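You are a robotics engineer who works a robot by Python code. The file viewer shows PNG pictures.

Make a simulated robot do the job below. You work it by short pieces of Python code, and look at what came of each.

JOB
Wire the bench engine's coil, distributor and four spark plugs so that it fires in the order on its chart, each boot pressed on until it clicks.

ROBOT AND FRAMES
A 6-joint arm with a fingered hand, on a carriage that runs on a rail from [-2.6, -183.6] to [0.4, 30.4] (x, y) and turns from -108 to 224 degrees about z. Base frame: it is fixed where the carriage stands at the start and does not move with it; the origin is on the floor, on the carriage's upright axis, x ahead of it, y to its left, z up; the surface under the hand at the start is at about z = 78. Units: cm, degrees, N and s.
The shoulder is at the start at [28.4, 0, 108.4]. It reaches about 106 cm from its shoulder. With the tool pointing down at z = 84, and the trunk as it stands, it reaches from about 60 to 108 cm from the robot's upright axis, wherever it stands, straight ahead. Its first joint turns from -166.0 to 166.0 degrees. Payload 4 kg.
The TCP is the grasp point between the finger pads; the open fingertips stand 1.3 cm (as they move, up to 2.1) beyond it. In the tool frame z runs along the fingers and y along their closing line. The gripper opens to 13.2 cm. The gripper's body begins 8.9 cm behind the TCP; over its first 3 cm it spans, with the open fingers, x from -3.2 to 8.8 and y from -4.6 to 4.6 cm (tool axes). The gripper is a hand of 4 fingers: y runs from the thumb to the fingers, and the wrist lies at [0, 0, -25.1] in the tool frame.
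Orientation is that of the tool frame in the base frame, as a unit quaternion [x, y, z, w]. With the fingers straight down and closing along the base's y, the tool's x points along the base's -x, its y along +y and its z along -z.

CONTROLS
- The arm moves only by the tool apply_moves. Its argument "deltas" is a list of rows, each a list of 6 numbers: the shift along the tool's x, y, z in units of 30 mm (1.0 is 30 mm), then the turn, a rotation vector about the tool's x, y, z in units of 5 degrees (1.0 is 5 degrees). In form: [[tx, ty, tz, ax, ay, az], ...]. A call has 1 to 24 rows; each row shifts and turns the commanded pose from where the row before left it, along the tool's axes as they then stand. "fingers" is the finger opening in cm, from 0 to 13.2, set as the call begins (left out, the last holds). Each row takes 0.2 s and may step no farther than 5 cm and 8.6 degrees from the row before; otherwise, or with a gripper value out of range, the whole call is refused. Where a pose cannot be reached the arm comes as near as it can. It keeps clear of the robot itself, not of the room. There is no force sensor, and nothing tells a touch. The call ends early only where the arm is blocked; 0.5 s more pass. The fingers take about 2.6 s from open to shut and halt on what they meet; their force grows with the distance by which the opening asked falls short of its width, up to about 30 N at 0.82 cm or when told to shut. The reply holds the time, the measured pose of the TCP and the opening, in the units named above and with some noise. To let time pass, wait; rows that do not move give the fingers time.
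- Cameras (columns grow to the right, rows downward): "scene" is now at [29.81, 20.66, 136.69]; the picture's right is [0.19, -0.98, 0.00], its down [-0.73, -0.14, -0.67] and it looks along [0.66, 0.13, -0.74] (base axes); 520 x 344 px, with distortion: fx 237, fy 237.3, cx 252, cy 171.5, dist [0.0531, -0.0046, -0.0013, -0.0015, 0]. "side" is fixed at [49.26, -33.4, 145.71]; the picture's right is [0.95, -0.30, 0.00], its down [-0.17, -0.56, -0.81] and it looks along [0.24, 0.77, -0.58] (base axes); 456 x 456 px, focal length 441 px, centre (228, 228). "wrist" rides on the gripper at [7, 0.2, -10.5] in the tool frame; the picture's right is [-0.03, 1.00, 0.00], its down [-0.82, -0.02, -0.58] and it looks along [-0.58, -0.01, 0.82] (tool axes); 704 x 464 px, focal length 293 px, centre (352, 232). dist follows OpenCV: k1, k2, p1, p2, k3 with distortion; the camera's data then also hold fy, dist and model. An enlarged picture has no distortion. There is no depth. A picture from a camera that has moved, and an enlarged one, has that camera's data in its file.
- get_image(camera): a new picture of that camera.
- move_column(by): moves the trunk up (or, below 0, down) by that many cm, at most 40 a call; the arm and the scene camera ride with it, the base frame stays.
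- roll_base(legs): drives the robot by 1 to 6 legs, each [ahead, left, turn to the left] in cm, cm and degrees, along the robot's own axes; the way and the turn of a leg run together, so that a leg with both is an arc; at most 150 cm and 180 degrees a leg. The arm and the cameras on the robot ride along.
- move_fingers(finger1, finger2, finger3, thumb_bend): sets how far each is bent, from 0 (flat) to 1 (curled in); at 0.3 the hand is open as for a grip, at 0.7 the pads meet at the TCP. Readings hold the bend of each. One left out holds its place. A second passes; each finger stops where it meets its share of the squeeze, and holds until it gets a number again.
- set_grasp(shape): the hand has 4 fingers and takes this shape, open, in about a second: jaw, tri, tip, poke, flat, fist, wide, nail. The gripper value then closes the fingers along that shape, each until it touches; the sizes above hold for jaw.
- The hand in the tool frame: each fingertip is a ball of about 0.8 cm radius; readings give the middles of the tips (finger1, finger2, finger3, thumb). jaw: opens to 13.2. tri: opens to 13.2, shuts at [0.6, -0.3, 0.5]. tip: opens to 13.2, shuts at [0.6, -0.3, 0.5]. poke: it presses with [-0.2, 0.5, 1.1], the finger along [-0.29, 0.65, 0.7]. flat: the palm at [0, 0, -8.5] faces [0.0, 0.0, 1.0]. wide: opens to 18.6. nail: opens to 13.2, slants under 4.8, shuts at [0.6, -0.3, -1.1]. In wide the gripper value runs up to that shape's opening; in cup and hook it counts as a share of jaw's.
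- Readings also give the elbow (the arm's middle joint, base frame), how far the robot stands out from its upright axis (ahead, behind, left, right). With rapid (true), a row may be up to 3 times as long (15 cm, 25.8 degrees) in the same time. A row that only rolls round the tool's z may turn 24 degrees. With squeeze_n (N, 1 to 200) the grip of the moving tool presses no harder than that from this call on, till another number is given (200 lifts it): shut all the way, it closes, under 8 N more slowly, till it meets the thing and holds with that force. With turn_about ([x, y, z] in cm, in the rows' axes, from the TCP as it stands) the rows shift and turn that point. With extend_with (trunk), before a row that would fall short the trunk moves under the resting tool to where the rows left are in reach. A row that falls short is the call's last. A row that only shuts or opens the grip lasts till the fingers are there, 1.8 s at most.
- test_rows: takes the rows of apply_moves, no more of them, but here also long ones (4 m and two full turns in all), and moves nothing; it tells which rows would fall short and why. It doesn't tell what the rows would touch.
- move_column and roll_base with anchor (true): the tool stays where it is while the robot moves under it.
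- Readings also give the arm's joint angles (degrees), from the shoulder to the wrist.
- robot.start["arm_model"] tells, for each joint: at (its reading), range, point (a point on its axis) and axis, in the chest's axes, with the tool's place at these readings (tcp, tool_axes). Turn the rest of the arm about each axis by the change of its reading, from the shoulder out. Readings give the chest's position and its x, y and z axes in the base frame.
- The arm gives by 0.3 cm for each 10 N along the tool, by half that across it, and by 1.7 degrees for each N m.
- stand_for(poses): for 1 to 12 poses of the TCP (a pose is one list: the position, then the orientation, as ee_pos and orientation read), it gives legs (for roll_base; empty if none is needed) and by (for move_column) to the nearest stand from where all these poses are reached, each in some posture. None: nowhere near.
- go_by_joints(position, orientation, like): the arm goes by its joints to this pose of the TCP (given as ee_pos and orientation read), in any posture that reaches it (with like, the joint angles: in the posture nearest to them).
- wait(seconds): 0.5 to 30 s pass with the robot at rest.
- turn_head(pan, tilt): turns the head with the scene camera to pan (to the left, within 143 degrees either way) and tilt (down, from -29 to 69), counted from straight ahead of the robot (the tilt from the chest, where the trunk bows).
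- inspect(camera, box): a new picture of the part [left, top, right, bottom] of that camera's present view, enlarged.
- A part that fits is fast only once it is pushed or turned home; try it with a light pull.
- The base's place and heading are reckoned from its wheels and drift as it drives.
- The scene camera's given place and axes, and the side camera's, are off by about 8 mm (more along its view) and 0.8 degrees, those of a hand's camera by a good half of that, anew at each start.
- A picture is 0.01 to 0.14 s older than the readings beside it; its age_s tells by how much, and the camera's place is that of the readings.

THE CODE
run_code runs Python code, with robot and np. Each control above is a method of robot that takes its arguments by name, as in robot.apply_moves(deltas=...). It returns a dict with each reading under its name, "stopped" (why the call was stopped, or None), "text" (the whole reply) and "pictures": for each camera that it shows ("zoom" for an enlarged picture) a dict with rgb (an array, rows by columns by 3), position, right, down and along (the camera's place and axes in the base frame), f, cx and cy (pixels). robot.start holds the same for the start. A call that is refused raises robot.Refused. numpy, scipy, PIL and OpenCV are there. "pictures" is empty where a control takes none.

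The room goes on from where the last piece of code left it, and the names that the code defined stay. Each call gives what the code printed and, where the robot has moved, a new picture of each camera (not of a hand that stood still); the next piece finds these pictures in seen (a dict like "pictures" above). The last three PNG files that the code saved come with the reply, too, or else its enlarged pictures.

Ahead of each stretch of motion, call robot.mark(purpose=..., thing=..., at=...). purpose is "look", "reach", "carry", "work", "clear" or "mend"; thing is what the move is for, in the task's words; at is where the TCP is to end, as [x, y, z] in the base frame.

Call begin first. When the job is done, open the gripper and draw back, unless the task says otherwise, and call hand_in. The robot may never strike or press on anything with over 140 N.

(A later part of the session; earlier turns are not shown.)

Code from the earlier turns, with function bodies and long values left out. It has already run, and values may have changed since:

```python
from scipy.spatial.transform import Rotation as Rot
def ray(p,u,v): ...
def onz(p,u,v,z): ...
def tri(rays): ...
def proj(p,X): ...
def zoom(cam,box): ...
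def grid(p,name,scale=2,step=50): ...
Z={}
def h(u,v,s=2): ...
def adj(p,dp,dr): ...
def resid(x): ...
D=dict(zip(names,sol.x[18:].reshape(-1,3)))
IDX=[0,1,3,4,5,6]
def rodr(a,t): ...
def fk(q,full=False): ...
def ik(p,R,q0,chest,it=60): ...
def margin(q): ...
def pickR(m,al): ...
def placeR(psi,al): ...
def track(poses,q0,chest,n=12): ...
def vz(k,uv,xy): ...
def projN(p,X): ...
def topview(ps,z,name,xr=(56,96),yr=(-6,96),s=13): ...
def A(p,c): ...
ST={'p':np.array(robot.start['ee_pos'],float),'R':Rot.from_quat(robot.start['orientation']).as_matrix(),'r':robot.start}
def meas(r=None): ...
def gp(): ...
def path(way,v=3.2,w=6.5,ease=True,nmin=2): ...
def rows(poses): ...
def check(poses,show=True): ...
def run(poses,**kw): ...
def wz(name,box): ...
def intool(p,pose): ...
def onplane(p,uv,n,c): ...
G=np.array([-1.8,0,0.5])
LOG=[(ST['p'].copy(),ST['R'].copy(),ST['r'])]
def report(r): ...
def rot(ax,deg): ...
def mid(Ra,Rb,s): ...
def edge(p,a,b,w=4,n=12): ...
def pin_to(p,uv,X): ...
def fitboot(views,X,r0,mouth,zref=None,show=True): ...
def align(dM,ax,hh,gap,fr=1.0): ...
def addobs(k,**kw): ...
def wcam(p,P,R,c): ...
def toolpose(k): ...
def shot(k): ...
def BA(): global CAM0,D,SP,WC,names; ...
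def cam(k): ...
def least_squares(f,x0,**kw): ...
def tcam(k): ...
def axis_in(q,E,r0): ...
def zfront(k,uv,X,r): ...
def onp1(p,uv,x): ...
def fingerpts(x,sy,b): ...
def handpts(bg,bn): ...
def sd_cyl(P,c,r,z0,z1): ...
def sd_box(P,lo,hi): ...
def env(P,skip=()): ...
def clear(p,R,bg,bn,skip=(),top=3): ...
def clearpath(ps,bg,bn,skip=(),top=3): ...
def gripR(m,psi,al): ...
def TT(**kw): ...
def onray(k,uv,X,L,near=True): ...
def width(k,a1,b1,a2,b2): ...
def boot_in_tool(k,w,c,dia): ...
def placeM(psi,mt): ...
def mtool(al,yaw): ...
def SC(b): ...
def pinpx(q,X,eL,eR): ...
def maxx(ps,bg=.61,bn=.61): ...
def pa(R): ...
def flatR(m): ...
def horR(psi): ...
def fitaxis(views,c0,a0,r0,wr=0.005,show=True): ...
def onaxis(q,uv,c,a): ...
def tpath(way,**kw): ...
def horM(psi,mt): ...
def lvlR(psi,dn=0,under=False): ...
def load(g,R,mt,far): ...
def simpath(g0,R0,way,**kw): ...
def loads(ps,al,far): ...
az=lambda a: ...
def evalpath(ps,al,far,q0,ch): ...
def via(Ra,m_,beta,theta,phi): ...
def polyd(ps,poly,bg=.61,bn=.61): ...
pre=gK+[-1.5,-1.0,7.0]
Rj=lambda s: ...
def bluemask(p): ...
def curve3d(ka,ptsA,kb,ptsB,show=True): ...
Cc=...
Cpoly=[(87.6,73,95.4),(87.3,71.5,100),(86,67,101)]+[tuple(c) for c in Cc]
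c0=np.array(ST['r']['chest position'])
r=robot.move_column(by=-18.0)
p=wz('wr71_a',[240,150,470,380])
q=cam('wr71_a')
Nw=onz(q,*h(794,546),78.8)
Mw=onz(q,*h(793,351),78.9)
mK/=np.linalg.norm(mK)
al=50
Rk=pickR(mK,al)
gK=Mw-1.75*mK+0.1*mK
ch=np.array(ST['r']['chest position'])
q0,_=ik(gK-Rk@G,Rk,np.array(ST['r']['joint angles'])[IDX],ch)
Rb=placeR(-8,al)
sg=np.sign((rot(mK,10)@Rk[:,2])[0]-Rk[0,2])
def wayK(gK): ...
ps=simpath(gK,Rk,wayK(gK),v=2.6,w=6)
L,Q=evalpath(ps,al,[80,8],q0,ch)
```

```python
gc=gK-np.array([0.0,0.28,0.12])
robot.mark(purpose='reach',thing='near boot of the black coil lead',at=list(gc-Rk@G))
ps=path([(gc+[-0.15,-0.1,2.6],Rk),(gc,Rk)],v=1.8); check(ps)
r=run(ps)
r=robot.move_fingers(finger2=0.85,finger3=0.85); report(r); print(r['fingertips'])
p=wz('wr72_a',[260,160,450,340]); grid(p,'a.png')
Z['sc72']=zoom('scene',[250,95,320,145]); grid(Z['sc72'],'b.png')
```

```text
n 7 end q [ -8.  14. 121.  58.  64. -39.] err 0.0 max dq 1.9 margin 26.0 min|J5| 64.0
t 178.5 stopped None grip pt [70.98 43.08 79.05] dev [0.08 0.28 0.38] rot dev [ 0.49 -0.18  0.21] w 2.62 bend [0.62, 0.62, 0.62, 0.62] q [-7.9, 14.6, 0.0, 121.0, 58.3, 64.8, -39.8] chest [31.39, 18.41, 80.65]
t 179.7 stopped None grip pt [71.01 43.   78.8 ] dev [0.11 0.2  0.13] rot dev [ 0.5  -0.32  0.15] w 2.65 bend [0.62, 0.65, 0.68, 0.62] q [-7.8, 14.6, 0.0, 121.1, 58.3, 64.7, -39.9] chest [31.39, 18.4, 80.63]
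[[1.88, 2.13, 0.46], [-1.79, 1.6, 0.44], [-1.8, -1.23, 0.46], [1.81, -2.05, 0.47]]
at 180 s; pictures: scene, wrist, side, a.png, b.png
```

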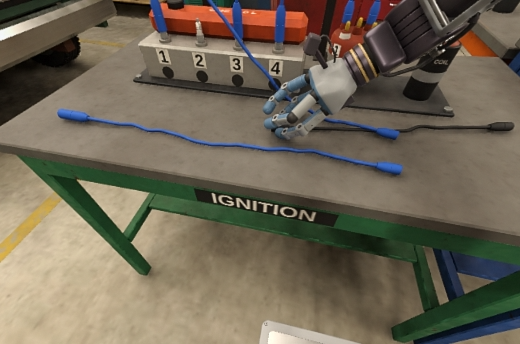

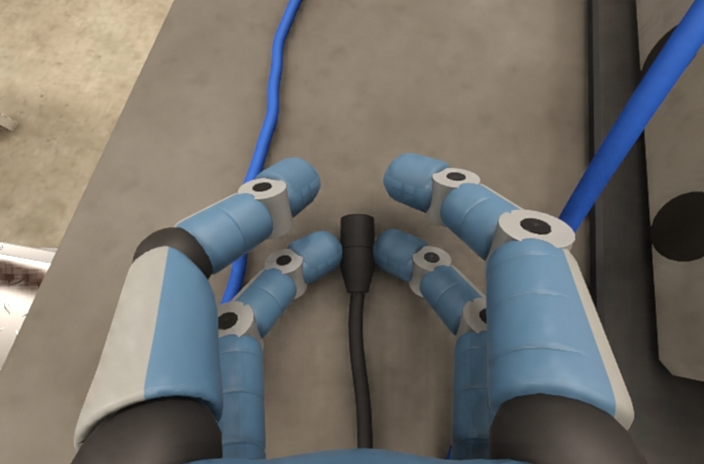

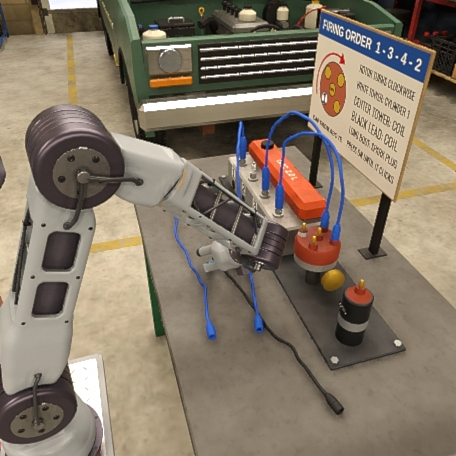

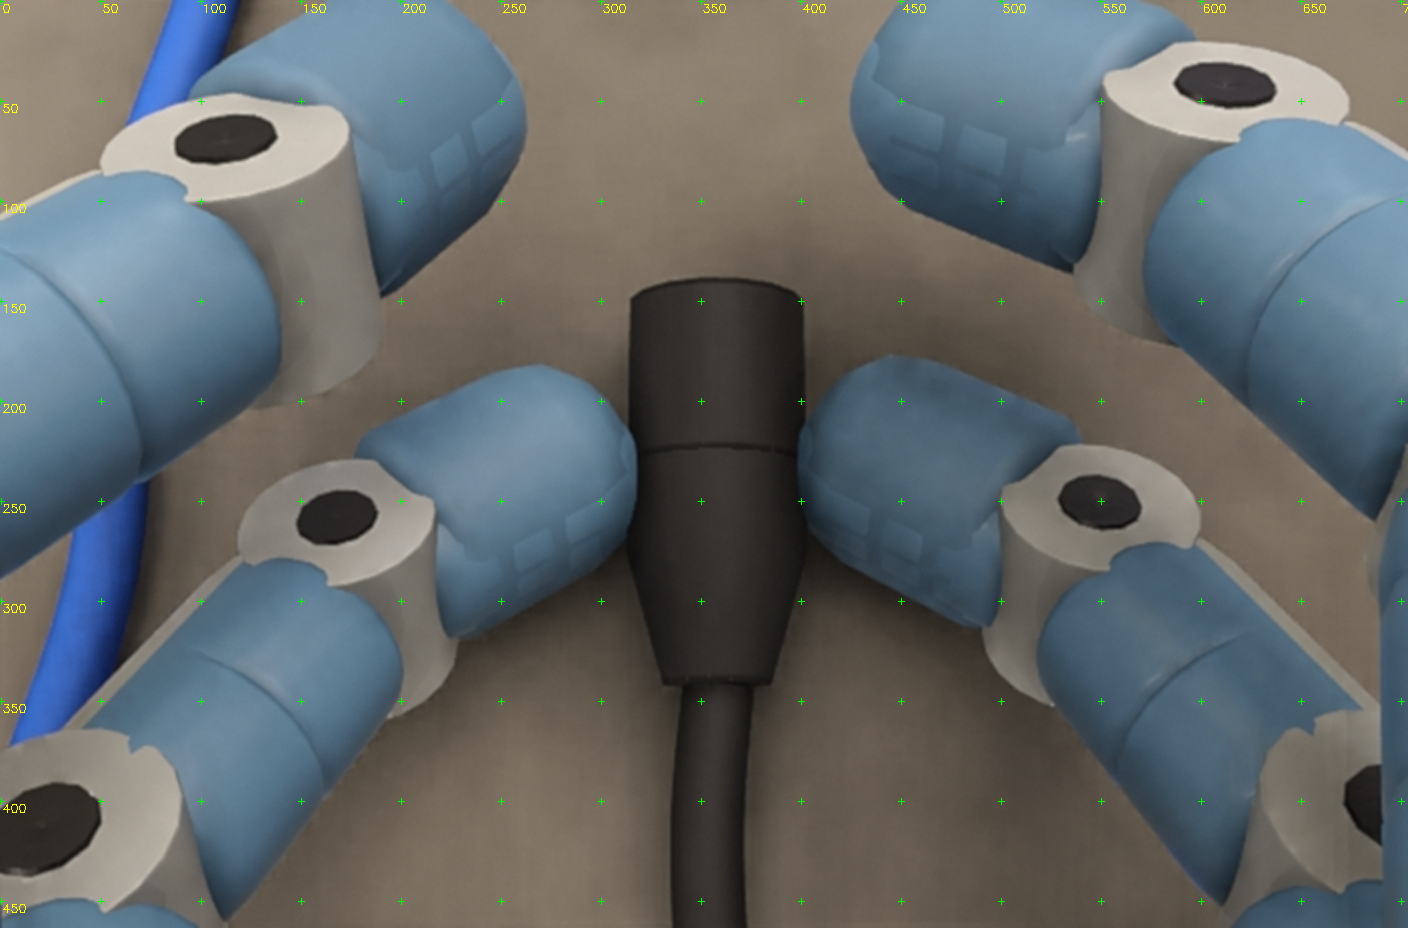

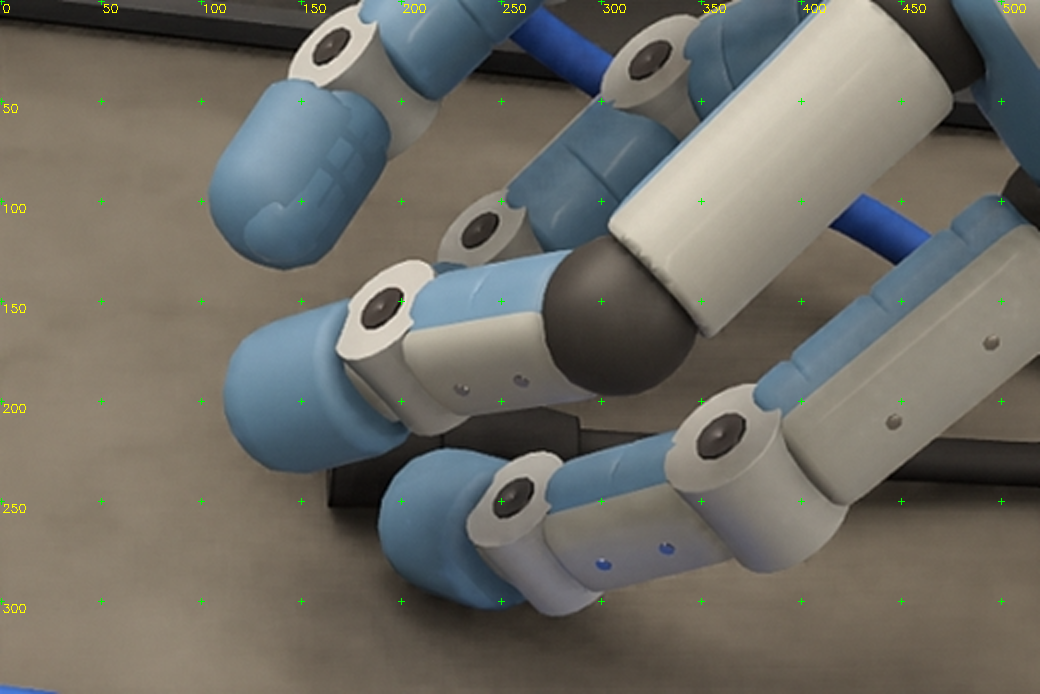

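```python
way=wayK(gp()); way[-1]=(way[-1][0]-[0.05,0.2,0.1],Rb)
psK=path(way,v=2.6,w=6); check(psK)
robot.mark(purpose='carry',thing='near boot of the black coil lead',at=list(psK[-1][0]))
print([(i,(p_+R_@G).round(1).tolist()) for i,(p_,R_) in enumerate(psK) if i in (11,12,13,14)])
r=run(psK[:14]); print(r['fingertips'])
p=wz('wr73_a',[230,120,480,380]); grid(p,'a.png')
Z['sc73']=zoom('scene',[240,30,440,170]); grid(Z['sc73'],'b.png')
```

```text
n 27 end q [-20.   2. 105. -28.  40. -46.] err 0.0 max dq 11.3 margin 10.0 min|J5| 24.0
[(11, [70.6, 41.2, 86.4]), (12, [70.8, 40.8, 87.5]), (13, [71.1, 40.4, 88.6]), (14, [71.6, 39.8, 89.9])]
t 182.9 stopped None grip pt [71.28 40.5  88.72] dev [0.17 0.13 0.11] rot dev [0.35 0.03 0.09] w 2.65 bend [0.62, 0.66, 0.7, 0.62] q [-21.3, -13.8, 0.0, 134.5, 42.6, 24.6, -70.5] chest [31.41, 18.41, 80.62]
[[1.88, 2.13, 0.46], [-1.79, 1.6, 0.44], [-1.81, -0.77, 0.34], [1.81, -2.05, 0.47]]
at 183 s; pictures: scene, wrist, side, a.png, b.png
```

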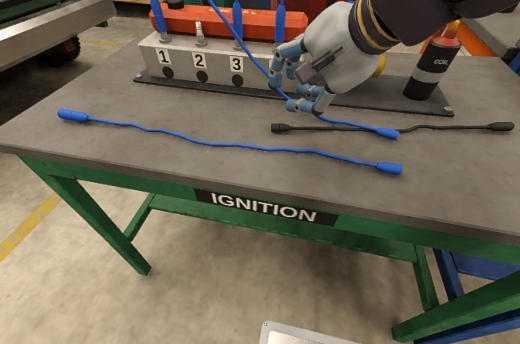

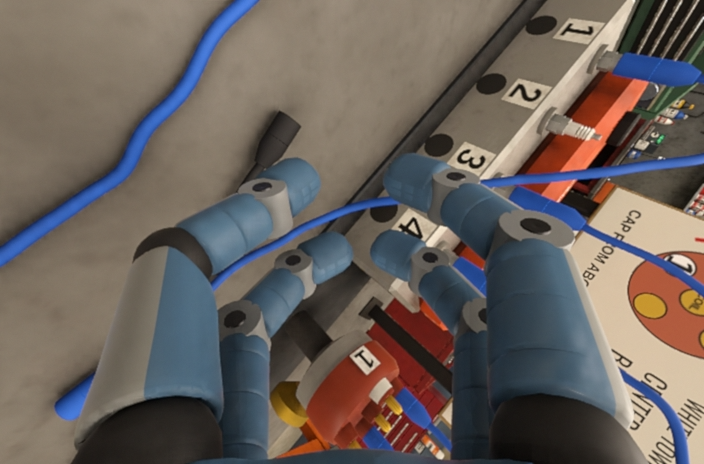

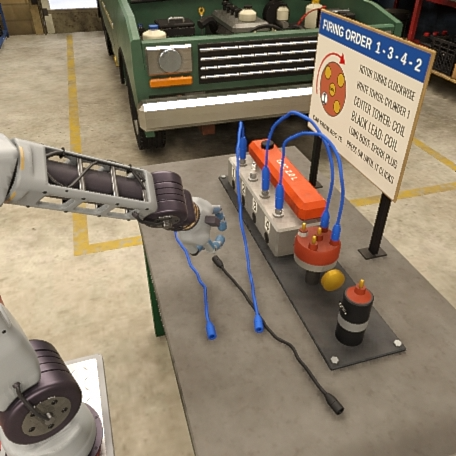

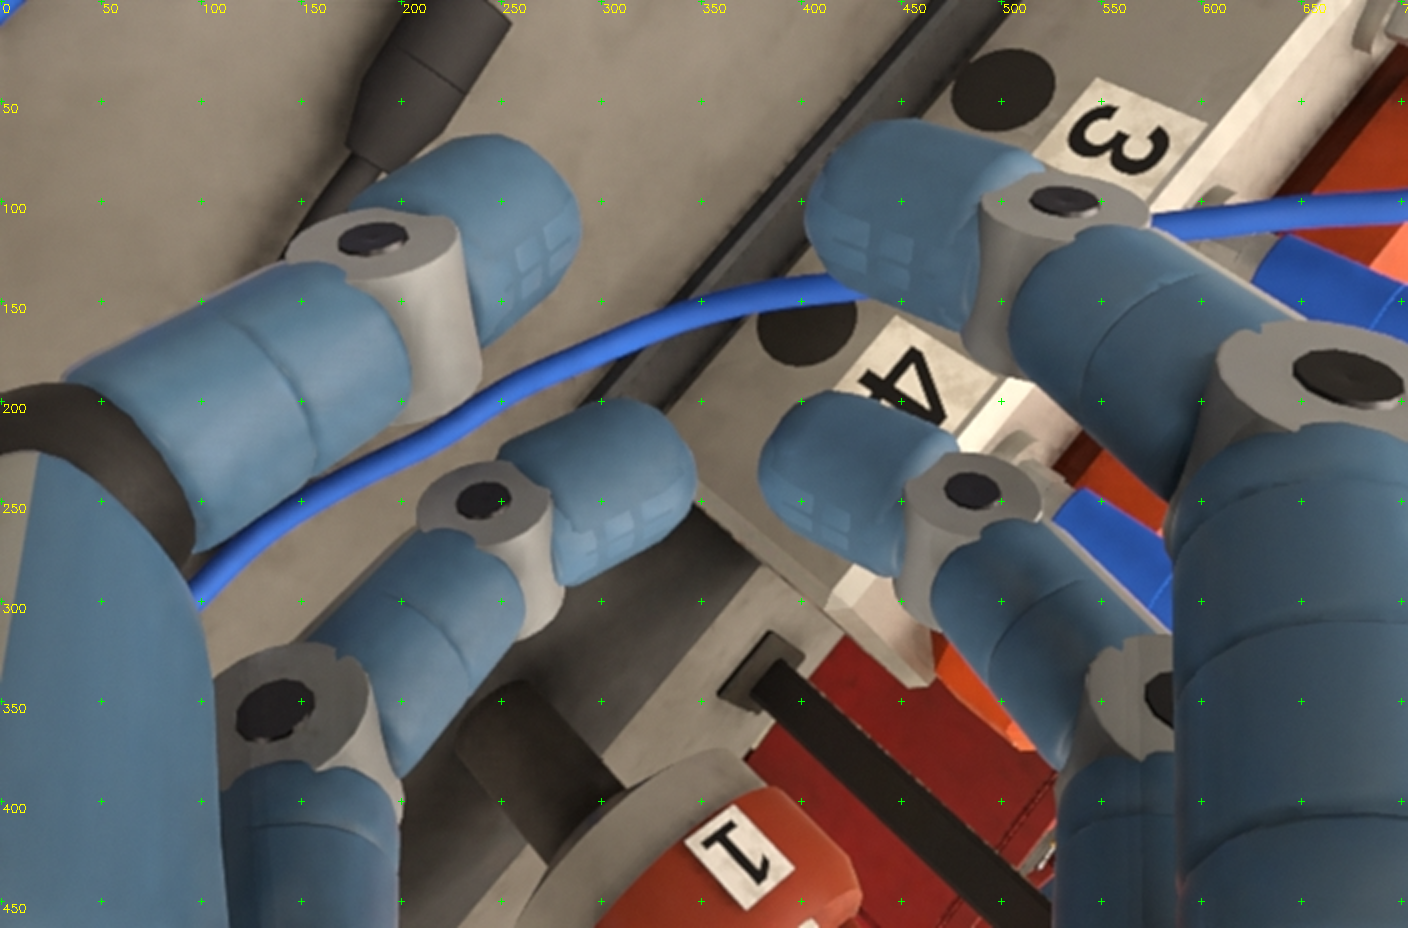

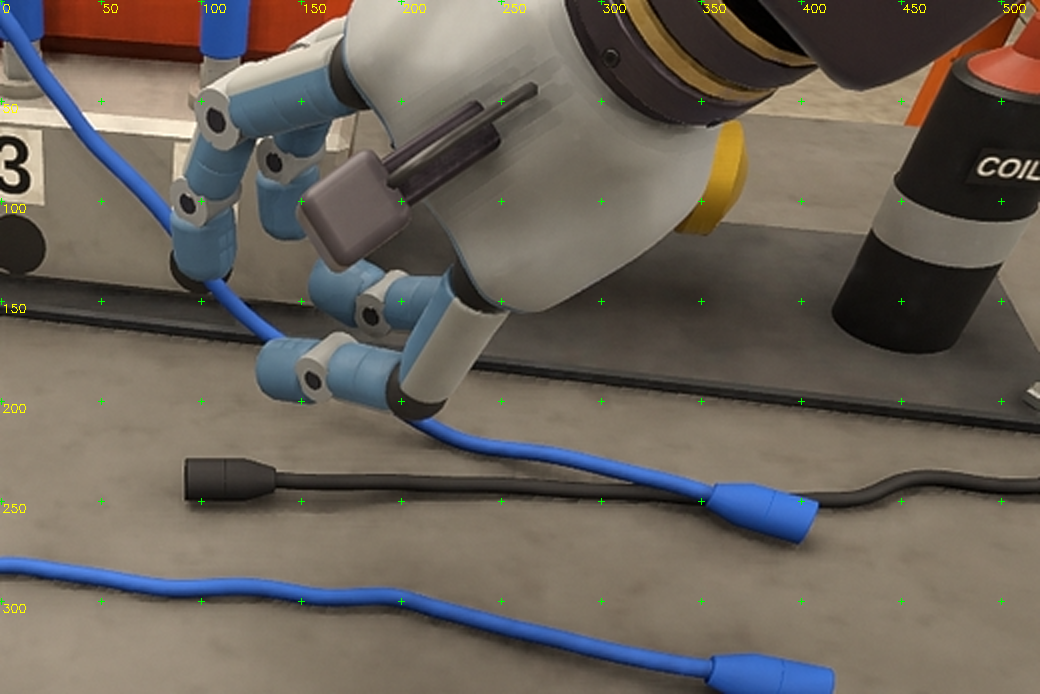

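```python
p=wz('wr73_b',[235,95,325,185]); grid(p,'a.png')
for k,E in (('wr72_a',[((631,305),(630,410)),((804,300),(805,405))]),('wr71_a',[((748,360),(748,470)),((837,462),(839,482))])):
    P_,R_=toolpose(k)
    rays=[[ray(cam(k),*e) for e in edge(cam(k),a,b)] for a,b in E]
    dl=np.mean([d for o,d in rays[0]],0); dr=np.mean([d for o,d in rays[1]],0); o=rays[0][0][0]
    nl=np.cross(dl,mK); nr=np.cross(dr,mK); nl/=np.linalg.norm(nl); nr/=np.linalg.norm(nr)
    half=np.arccos(nl@nr)/2; dist=0.835/np.sin(half); u=dl/np.linalg.norm(dl)+dr/np.linalg.norm(dr); u-=mK*(u@mK); u/=np.linalg.norm(u)
    print(k,'axis z',(o+dist*u).round(2),'G',(P_+R_@G).round(2))
Z['sc73b']=zoom('scene',[255,110,305,145]); grid(Z['sc73b'],'b.png')
print(onz(cam('sc72'),*h(329,455),78.85),onz(cam('sc72'),*h(580,455),78.85))
for l in LOG[-5:]: print(l[2]['t'],l[2]['ee_pos'],l[2]['joint angles'],l[2]['chest position'], (fk(np.array(l[2]['joint angles'])[IDX])[0]+l[2]['chest position']).round(2))
```

```text
wr72_a axis z [71.72 40.39 78.81] G [70.99 43.   78.89]
wr71_a axis z [71.6  39.57 78.79] G [69.46 41.87 86.06]
[70.84 44.69 78.85] [71.56 41.14 78.85]
174.1 [69.38, 42.52, 105.76] [-6.5, 7.5, 0.0, 117.6, 53.4, 72.6, -31.6] [31.53, 18.52, 98.62] [ 69.59  42.22 105.77]
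176.8 [69.27, 42.7, 87.81] [-6.6, 7.5, 0.0, 117.7, 53.4, 72.4, -31.7] [31.41, 18.41, 80.63] [69.45 42.16 87.69]
178.5 [70.82, 43.82, 80.76] [-7.9, 14.6, 0.0, 121.0, 58.3, 64.8, -39.8] [31.39, 18.41, 80.65] [71.01 43.43 80.6 ]
179.7 [70.85, 43.74, 80.51] [-7.8, 14.6, 0.0, 121.1, 58.3, 64.7, -39.9] [31.39, 18.4, 80.63] [71.02 43.33 80.51]
182.9 [69.58, 41.27, 88.82] [-21.3, -13.8, 0.0, 134.5, 42.6, 24.6, -70.5] [31.41, 18.41, 80.62] [69.72 40.93 88.71]
at 183 s; pictures: a.png, b.png
```

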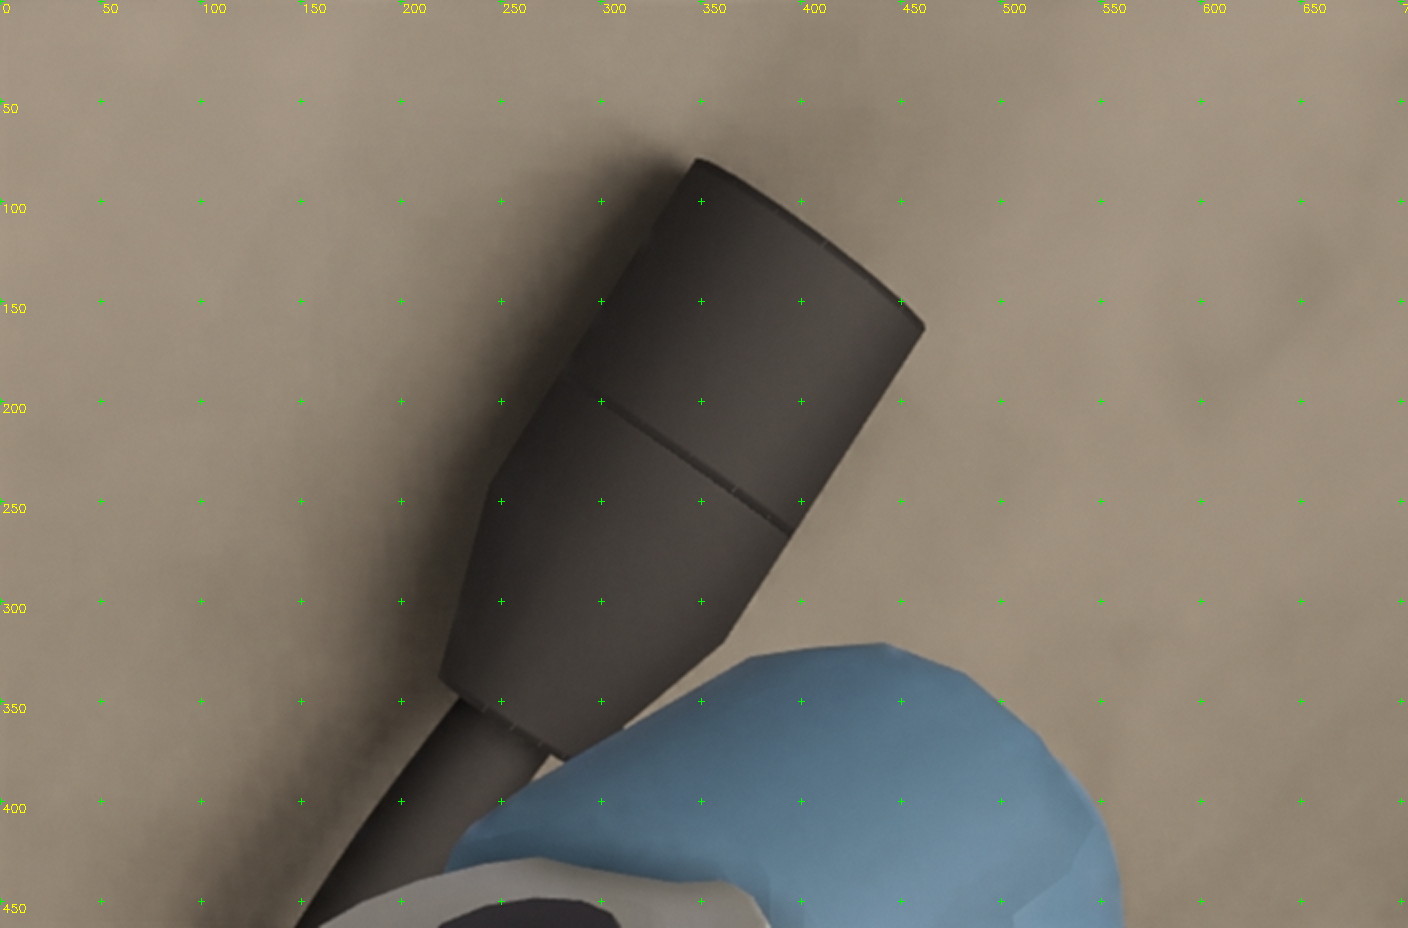

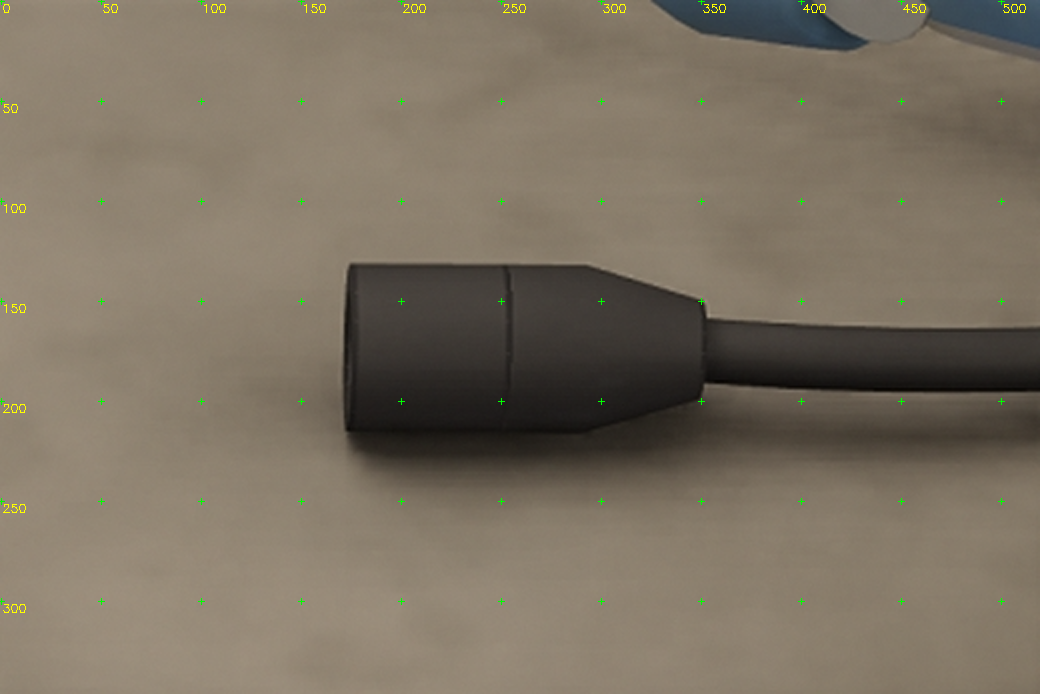

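```python
for l in LOG:
    r=l[2]
    if r['bend'][1]>0.64 or r['bend'][2]>0.64:
        f=np.array(r['fingertips']); g=np.array(r['ee_pos'])+Rot.from_quat(r['orientation']).as_matrix()@G
        print(r['t'],r['bend'][1:3],f[1],f[2],'gap',round(f[1,1]-f[2,1],2),'Gz',g[2].round(2),'dz',(g[2]-(l[0]+l[1]@G)[2]).round(2))
r=robot.get_image(camera='wrist'); print(r['text'])
```

```text
6.7 [0.68, 0.65] [-1.83  1.28  0.38] [-1.77 -1.6   0.49] gap 2.88 Gz 79.28 dz 0.08
8.3 [0.68, 0.65] [-1.83  1.28  0.38] [-1.77 -1.6   0.49] gap 2.88 Gz 85.52 dz 0.32
13.1 [0.68, 0.65] [-1.79  1.19  0.42] [-1.77 -1.6   0.49] gap 2.79 Gz 98.18 dz 0.18
14.7 [0.68, 0.65] [-1.76  1.2   0.27] [-1.77 -1.6   0.49] gap 2.8 Gz 96.61 dz 0.04
16.8 [0.69, 0.65] [-1.76  1.2   0.27] [-1.77 -1.6   0.49] gap 2.8 Gz 94.16 dz 0.89
17.6 [0.7, 0.66] [-1.82  1.12  0.2 ] [-1.8  -1.55  0.42] gap 2.67 Gz 93.55 dz 0.78
18.5 [0.69, 0.66] [-1.78  1.19  0.29] [-1.8  -1.55  0.42] gap 2.74 Gz 93.88 dz 0.11
19.2 [0.68, 0.66] [-1.78  1.19  0.29] [-1.81 -1.38  0.34] gap 2.57 Gz 93.87 dz -0.29
22.1 [0.66, 0.67] [-1.78  1.51  0.27] [-1.77 -1.47  0.41] gap 2.98 Gz 94.88 dz -0.04
23.2 [0.67, 0.67] [-1.81  1.35  0.25] [-1.82 -1.45  0.35] gap 2.8 Gz 94.6 dz 0.78
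24.1 [0.68, 0.67] [-1.79  1.25  0.16] [-1.82 -1.45  0.35] gap 2.7 Gz 93.8 dz 0.78
27.5 [0.7, 0.7] [-1.8   1.12  0.24] [-1.85 -0.97  0.1 ] gap 2.09 Gz 95.2 dz -0.1
28.9 [0.7, 0.7] [-1.83  1.12  0.06] [-1.85 -0.97  0.1 ] gap 2.09 Gz 95.03 dz 1.33
30.1 [0.69, 0.7] [-1.8   1.04  0.17] [-1.85 -0.97  0.1 ] gap 2.01 Gz 95.21 dz -0.34
38.7 [0.7, 0.69] [-1.77  1.13  0.17] [-1.8  -1.1   0.17] gap 2.23 Gz 81.16 dz 0.17
42.3 [0.7, 0.69] [-1.77  1.13  0.17] [-1.8  -1.1   0.17] gap 2.23 Gz 98.11 dz 0.23
43.5 [0.7, 0.69] [-1.77  1.13  0.17] [-1.8  -1.1   0.17] gap 2.23 Gz 98.1 dz 0.22
44.8 [0.7, 0.69] [-1.77  1.13  0.17] [-1.8  -1.1   0.17] gap 2.23 Gz 96.79 dz 0.08
45.7 [0.7, 0.69] [-1.77  1.13  0.17] [-1.8  -1.1   0.17] gap 2.23 Gz 96.5 dz -0.01
47.4 [0.7, 0.7] [-1.71  1.08  0.16] [-1.8  -1.1   0.17] gap 2.18 Gz 95.33 dz 0.62
48.6 [0.7, 0.7] [-1.71  1.08  0.16] [-1.86 -1.08  0.15] gap 2.16 Gz 94.48 dz 0.96
49.7 [0.7, 0.69] [-1.71  1.08  0.16] [-1.85 -1.16  0.23] gap 2.24 Gz 94.83 dz -0.19
56.9 [0.63, 0.65] [-1.78  1.87  0.51] [-1.82 -1.68  0.47] gap 3.55 Gz 79.35 dz 0.47
57.8 [0.71, 0.68] [-1.73  0.81  0.03] [-1.94 -1.25  0.29] gap 2.06 Gz 79.26 dz 0.38
59.3 [0.72, 0.67] [-1.76  0.62 -0.07] [-1.84 -1.37  0.27] gap 1.99 Gz 84.71 dz -0.17
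61.6 [0.72, 0.67] [-1.76  0.62 -0.07] [-1.84 -1.37  0.27] gap 1.99 Gz 79.45 dz -0.1
64.5 [0.68, 0.68] [-1.79  1.35  0.49] [-1.82 -1.14  0.33] gap 2.49 Gz 78.85 dz -0.12
65.7 [0.67, 0.68] [-1.79  1.35  0.49] [-1.82 -1.14  0.33] gap 2.49 Gz 78.86 dz -0.11
71.6 [0.71, 0.72] [-1.83  0.88  0.32] [-1.86 -0.58  0.05] gap 1.46 Gz 97.82 dz 0.04
78.6 [0.66, 0.66] [-1.72  1.64  0.38] [-1.81 -1.5   0.46] gap 3.14 Gz 79.0 dz 0.1
84.8 [0.66, 0.66] [-1.79  1.49  0.35] [-1.75 -1.64  0.4 ] gap 3.13 Gz 97.79 dz -0.23
86.4 [0.66, 0.66] [-1.79  1.49  0.35] [-1.75 -1.64  0.4 ] gap 3.13 Gz 96.74 dz -0.07
88.3 [0.68, 0.66] [-1.75  1.35  0.3 ] [-1.87 -1.46  0.38] gap 2.81 Gz 93.13 dz 0.52
91.9 [0.69, 0.69] [-1.8   1.22  0.31] [-1.77 -1.11  0.3 ] gap 2.33 Gz 95.73 dz -0.04
93.6 [0.7, 0.69] [-1.89  1.08  0.18] [-1.78 -1.21  0.24] gap 2.29 Gz 94.67 dz 1.21
94.7 [0.69, 0.69] [-1.89  1.08  0.18] [-1.78 -1.21  0.24] gap 2.29 Gz 94.98 dz -0.24
99.2 [0.69, 0.69] [-1.88  1.2   0.24] [-1.82 -1.09  0.24] gap 2.29 Gz 95.27 dz 0.05
100.4 [0.7, 0.7] [-1.84  1.23  0.13] [-1.78 -1.13  0.09] gap 2.36 Gz 94.69 dz 1.23
101.8 [0.7, 0.69] [-1.79  1.17  0.09] [-1.76 -1.02  0.21] gap 2.19 Gz 95.18 dz -0.14
109.0 [0.69, 0.7] [-1.82  1.18  0.24] [-1.84 -1.09  0.23] gap 2.27 Gz 81.0 dz 0.09
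112.4 [0.69, 0.7] [-1.82  1.18  0.24] [-1.84 -1.09  0.23] gap 2.27 Gz 98.03 dz 0.14
113.7 [0.69, 0.7] [-1.82  1.18  0.24] [-1.84 -1.09  0.23] gap 2.27 Gz 98.07 dz 0.19
114.7 [0.69, 0.7] [-1.82  1.18  0.24] [-1.84 -1.09  0.23] gap 2.27 Gz 96.64 dz 0.18
115.6 [0.69, 0.7] [-1.81  1.16  0.19] [-1.84 -1.09  0.23] gap 2.25 Gz 95.76 dz 0.26
117.0 [0.69, 0.7] [-1.83  1.29  0.14] [-1.8  -1.09  0.02] gap 2.38 Gz 94.43 dz 1.07
118.1 [0.7, 0.69] [-1.79  1.08  0.15] [-1.85 -1.14  0.2 ] gap 2.22 Gz 94.78 dz -0.18
127.1 [0.66, 0.65] [-1.8   1.48  0.6 ] [-1.77 -1.56  0.46] gap 3.04 Gz 79.08 dz 0.22
132.4 [0.67, 0.68] [-1.86  1.29  0.46] [-1.79 -1.19  0.49] gap 2.48 Gz 97.91 dz -0.0
144.6 [0.66, 0.68] [-1.75  1.45  0.5 ] [-1.79 -1.19  0.49] gap 2.64 Gz 80.88 dz 0.03
148.8 [0.66, 0.68] [-1.75  1.45  0.5 ] [-1.79 -1.19  0.49] gap 2.64 Gz 80.79 dz -0.06
150.9 [0.66, 0.68] [-1.75  1.45  0.5 ] [-1.79 -1.19  0.49] gap 2.64 Gz 79.11 dz 0.11
154.4 [0.66, 0.67] [-1.77  1.6   0.29] [-1.7  -1.4   0.29] gap 3.0 Gz 79.52 dz 0.39
159.3 [0.65, 0.68] [-1.86  1.65  0.26] [-1.81 -1.34  0.28] gap 2.99 Gz 95.99 dz -0.07
161.1 [0.65, 0.68] [-1.86  1.65  0.26] [-1.81 -1.34  0.28] gap 2.99 Gz 95.01 dz 0.07
162.6 [0.65, 0.68] [-1.86  1.65  0.26] [-1.81 -1.34  0.28] gap 2.99 Gz 92.7 dz 0.26
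163.6 [0.65, 0.68] [-1.86  1.65  0.26] [-1.81 -1.34  0.28] gap 2.99 Gz 91.44 dz 0.91
164.4 [0.65, 0.68] [-1.86  1.65  0.26] [-1.81 -1.34  0.28] gap 2.99 Gz 91.61 dz -0.22
179.7 [0.65, 0.68] [-1.79  1.6   0.44] [-1.8  -1.23  0.46] gap 2.83 Gz 78.8 dz 0.12
182.9 [0.66, 0.7] [-1.79  1.6   0.44] [-1.81 -0.77  0.34] gap 2.37 Gz 88.72 dz 0.11
taken
at 183 s; pictures: none, as the robot has not moved
```

```python
q=cam('wr73_b'); Nw=onz(q,*h(505,720),78.8); Mw=onz(q,*h(810,245),78.85); print(Nw.round(2),Mw.round(2))
Nn=TT(wr73_b=(505,720),sc73b=(705,350)); Mn=TT(wr73_b=(810,245),sc73b=(350,348))
print(onz(cam('sc73b'),*h(350,348),78.85).round(2),onz(cam('sc73b'),*h(705,350),78.85).round(2))
al=46; mK=Mw-Nw; mK[2]=0; mK/=np.linalg.norm(mK); Rk=pickR(mK,al); print(np.degrees(np.arctan2(mK[1],mK[0])))
gK=Mw-1.6*mK+0.1*mK; gK[2]=78.95; gc=gK-np.array([0.1,0.24,0.17])
ps=path([(gc+[-0.3,-0.6,5.5],mid(ST['R'],Rk,.75)),(gc+[-0.1,-0.1,2.6],Rk)],v=2.0,w=7.5); check(ps); print(polyd(ps,Cpoly,.62,.62))
robot.mark(purpose='mend',thing='near boot of the black coil lead',at=list(gc-Rk@G))
r=run(ps,fingers=2.7)
p=wz('wr74_a',[260,160,450,340]); grid(p,'a.png')
```

```text
[71.68 41.09 78.8 ] [70.97 44.61 78.85]
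[71.7  41.11 78.78] [0.02, 0.02]
[71.07 44.66 78.73] [0.02, 0.02]
[70.92 44.66 78.85] [71.61 41.13 78.85]
101.41595432225758
n 12 end q [-10.  11. 118.  53.  65. -32.] err 0.0 max dq 5.4 margin 14.0 min|J5| 27.0
[(8.3, 'grip'), (8.0, 'grip'), (7.6, 'grip'), (7.1, 'grip'), (6.6, 'grip'), (6.1, 'grip'), (5.5, 'grip'), (4.8, 'grip'), (4.0, 'grip'), (3.1, 'grip'), (2.3, 'grip'), (1.9, 'grip')]
t 185.7 stopped None grip pt [71.12 43.04 81.48] dev [0.06 0.23 0.11] rot dev [ 0.34  0.16 -0.08] w 2.67 bend [0.62, 0.62, 0.62, 0.62] q [-9.5, 11.5, 0.0, 118.5, 53.3, 64.6, -32.0] chest [31.41, 18.41, 80.62]
at 186 s; pictures: scene, wrist, side, a.png
```

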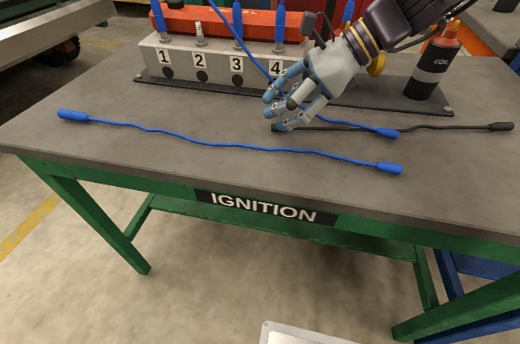

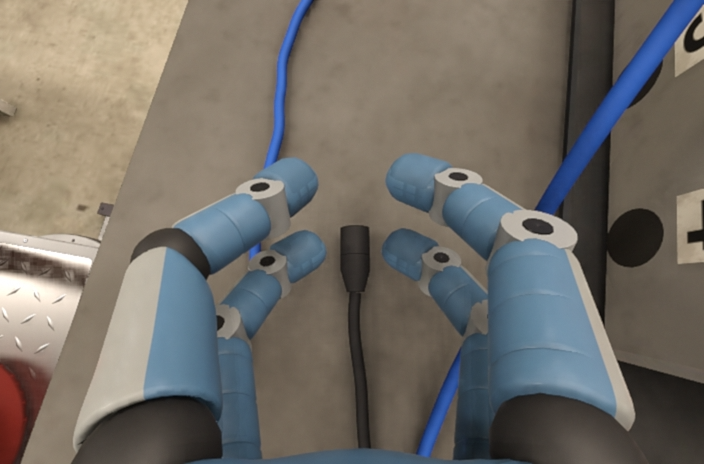

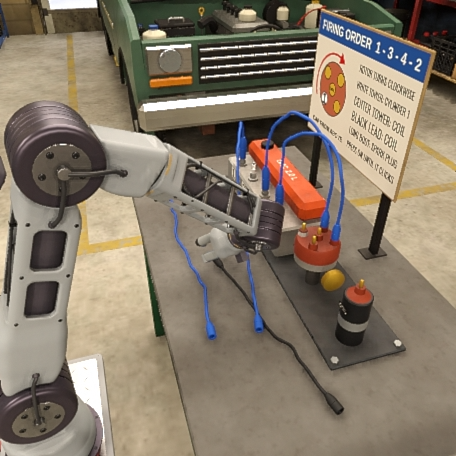

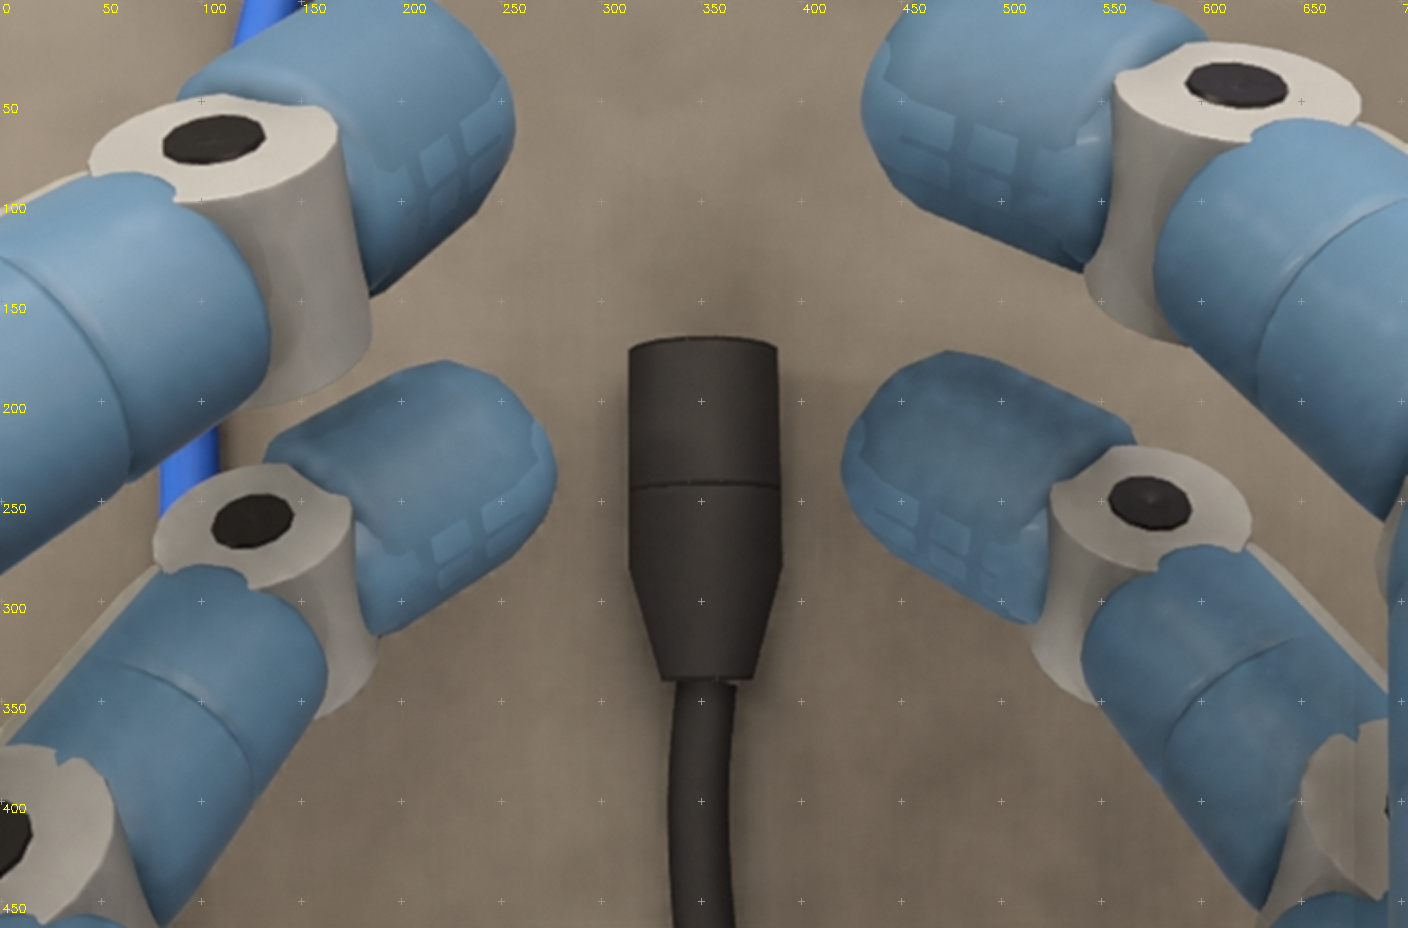

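```python
gc=gc+[-0.03,0,0]
r=run(path([(gc,Rk)],v=1.0)); print(r['fingertips'])
r=robot.move_fingers(finger2=0.85,finger3=0.85); report(r); print(r['fingertips'])
p=wz('wr75_a',[290,190,420,310]); grid(p,'a.png')
Z['sc75']=zoom('scene',[255,110,305,145]); grid(Z['sc75'],'b.png')
```

```text
t 186.9 stopped None grip pt [71.29 43.1  78.96] dev [0.15 0.19 0.19] rot dev [ 0.39 -0.02 -0.06] w 2.67 bend [0.62, 0.62, 0.62, 0.62] q [-9.8, 13.7, 0.0, 119.9, 54.8, 62.4, -35.2] chest [31.39, 18.4, 80.64]
[[1.75, 2.22, 0.5], [-1.79, 2.14, 0.52], [-1.65, -2.11, 0.52], [1.9, -2.17, 0.56]]
t 188.2 stopped None grip pt [71.15 43.18 78.81] dev [0.01 0.27 0.04] rot dev [0.46 0.   0.12] w 2.8 bend [0.62, 0.65, 0.68, 0.62] q [-9.8, 13.6, 0.0, 120.0, 54.9, 62.2, -35.3] chest [31.39, 18.4, 80.63]
[[1.75, 2.22, 0.5], [-1.88, 1.72, 0.36], [-1.81, -1.21, 0.41], [1.9, -2.17, 0.56]]
at 188 s; pictures: scene, wrist, side, a.png, b.png
```

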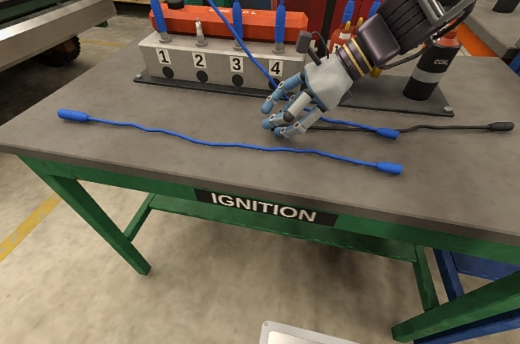

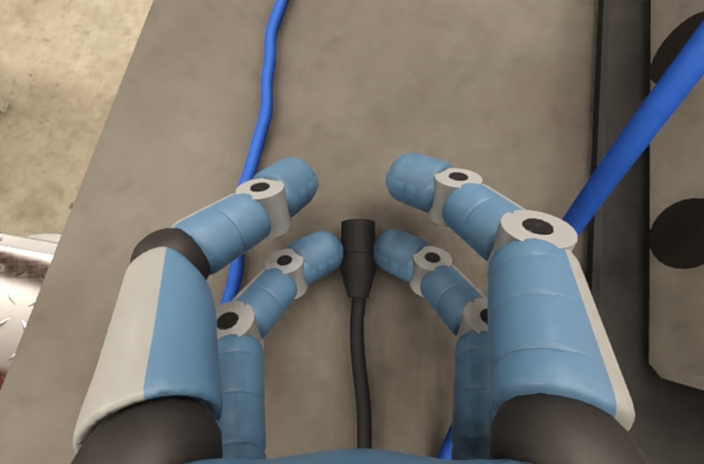

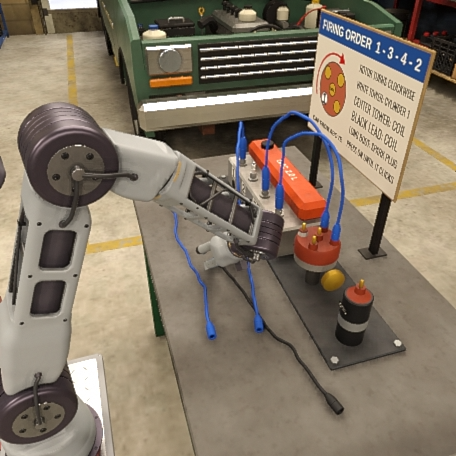

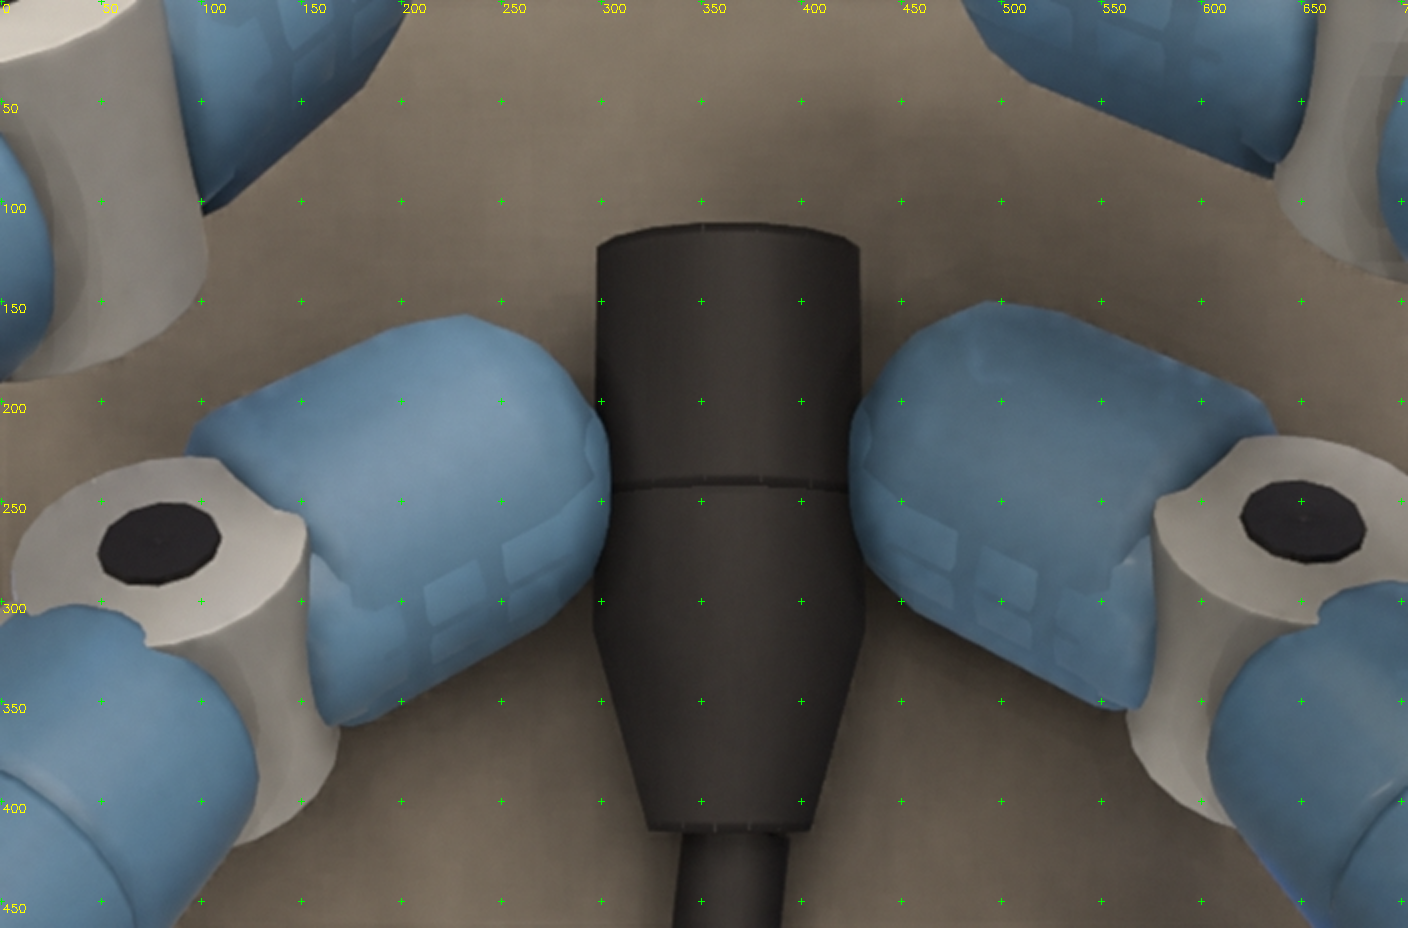

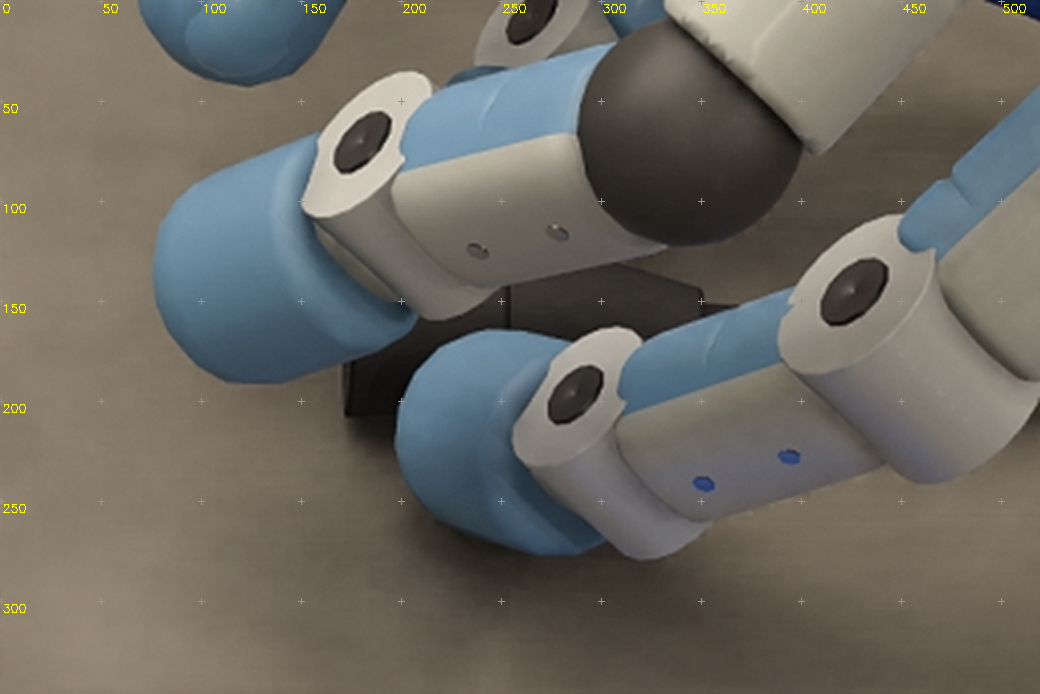

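```python
robot.mark(purpose='carry',thing='near boot of the black coil lead',at=list(D['TC']+[0,0,3.8]-Rb@G))
r=run(path([(gp()+[0,0,0.8],Rk)],v=0.3,ease=False)); print(r['fingertips'])
p=wz('wr76_a',[290,190,420,310]); grid(p,'a.png')
r=robot.move_fingers(finger2=0.85,finger3=0.85); report(r); print(r['fingertips'])
p=wz('wr77_a',[290,190,420,310]); grid(p,'b.png')
Z['sc77']=zoom('scene',[255,110,305,145]); grid(Z['sc77'],'c.png')
```

```text
t 189.3 stopped None grip pt [71.34 43.03 79.67] dev [0.2  0.12 0.1 ] rot dev [0.28 0.01 0.04] w 2.8 bend [0.62, 0.61, 0.71, 0.62] q [-9.6, 13.1, 0.0, 119.5, 54.3, 63.0, -34.3] chest [31.41, 18.41, 80.62]
[[1.75, 2.22, 0.5], [-1.83, 2.12, 0.67], [-1.83, -0.57, 0.43], [1.9, -2.17, 0.56]]
t 190.3 stopped None grip pt [71.34 43.03 79.67] dev [0.2  0.12 0.1 ] rot dev [0.28 0.01 0.04] w 2.8 bend [0.62, 0.62, 0.71, 0.62] q [-9.6, 13.1, 0.0, 119.5, 54.3, 63.0, -34.3] chest [31.41, 18.41, 80.62]
[[1.75, 2.22, 0.5], [-1.86, 1.93, 0.74], [-1.78, -0.67, 0.34], [1.9, -2.17, 0.56]]
at 190 s; pictures: scene, wrist, side, a.png, b.png, c.png
```

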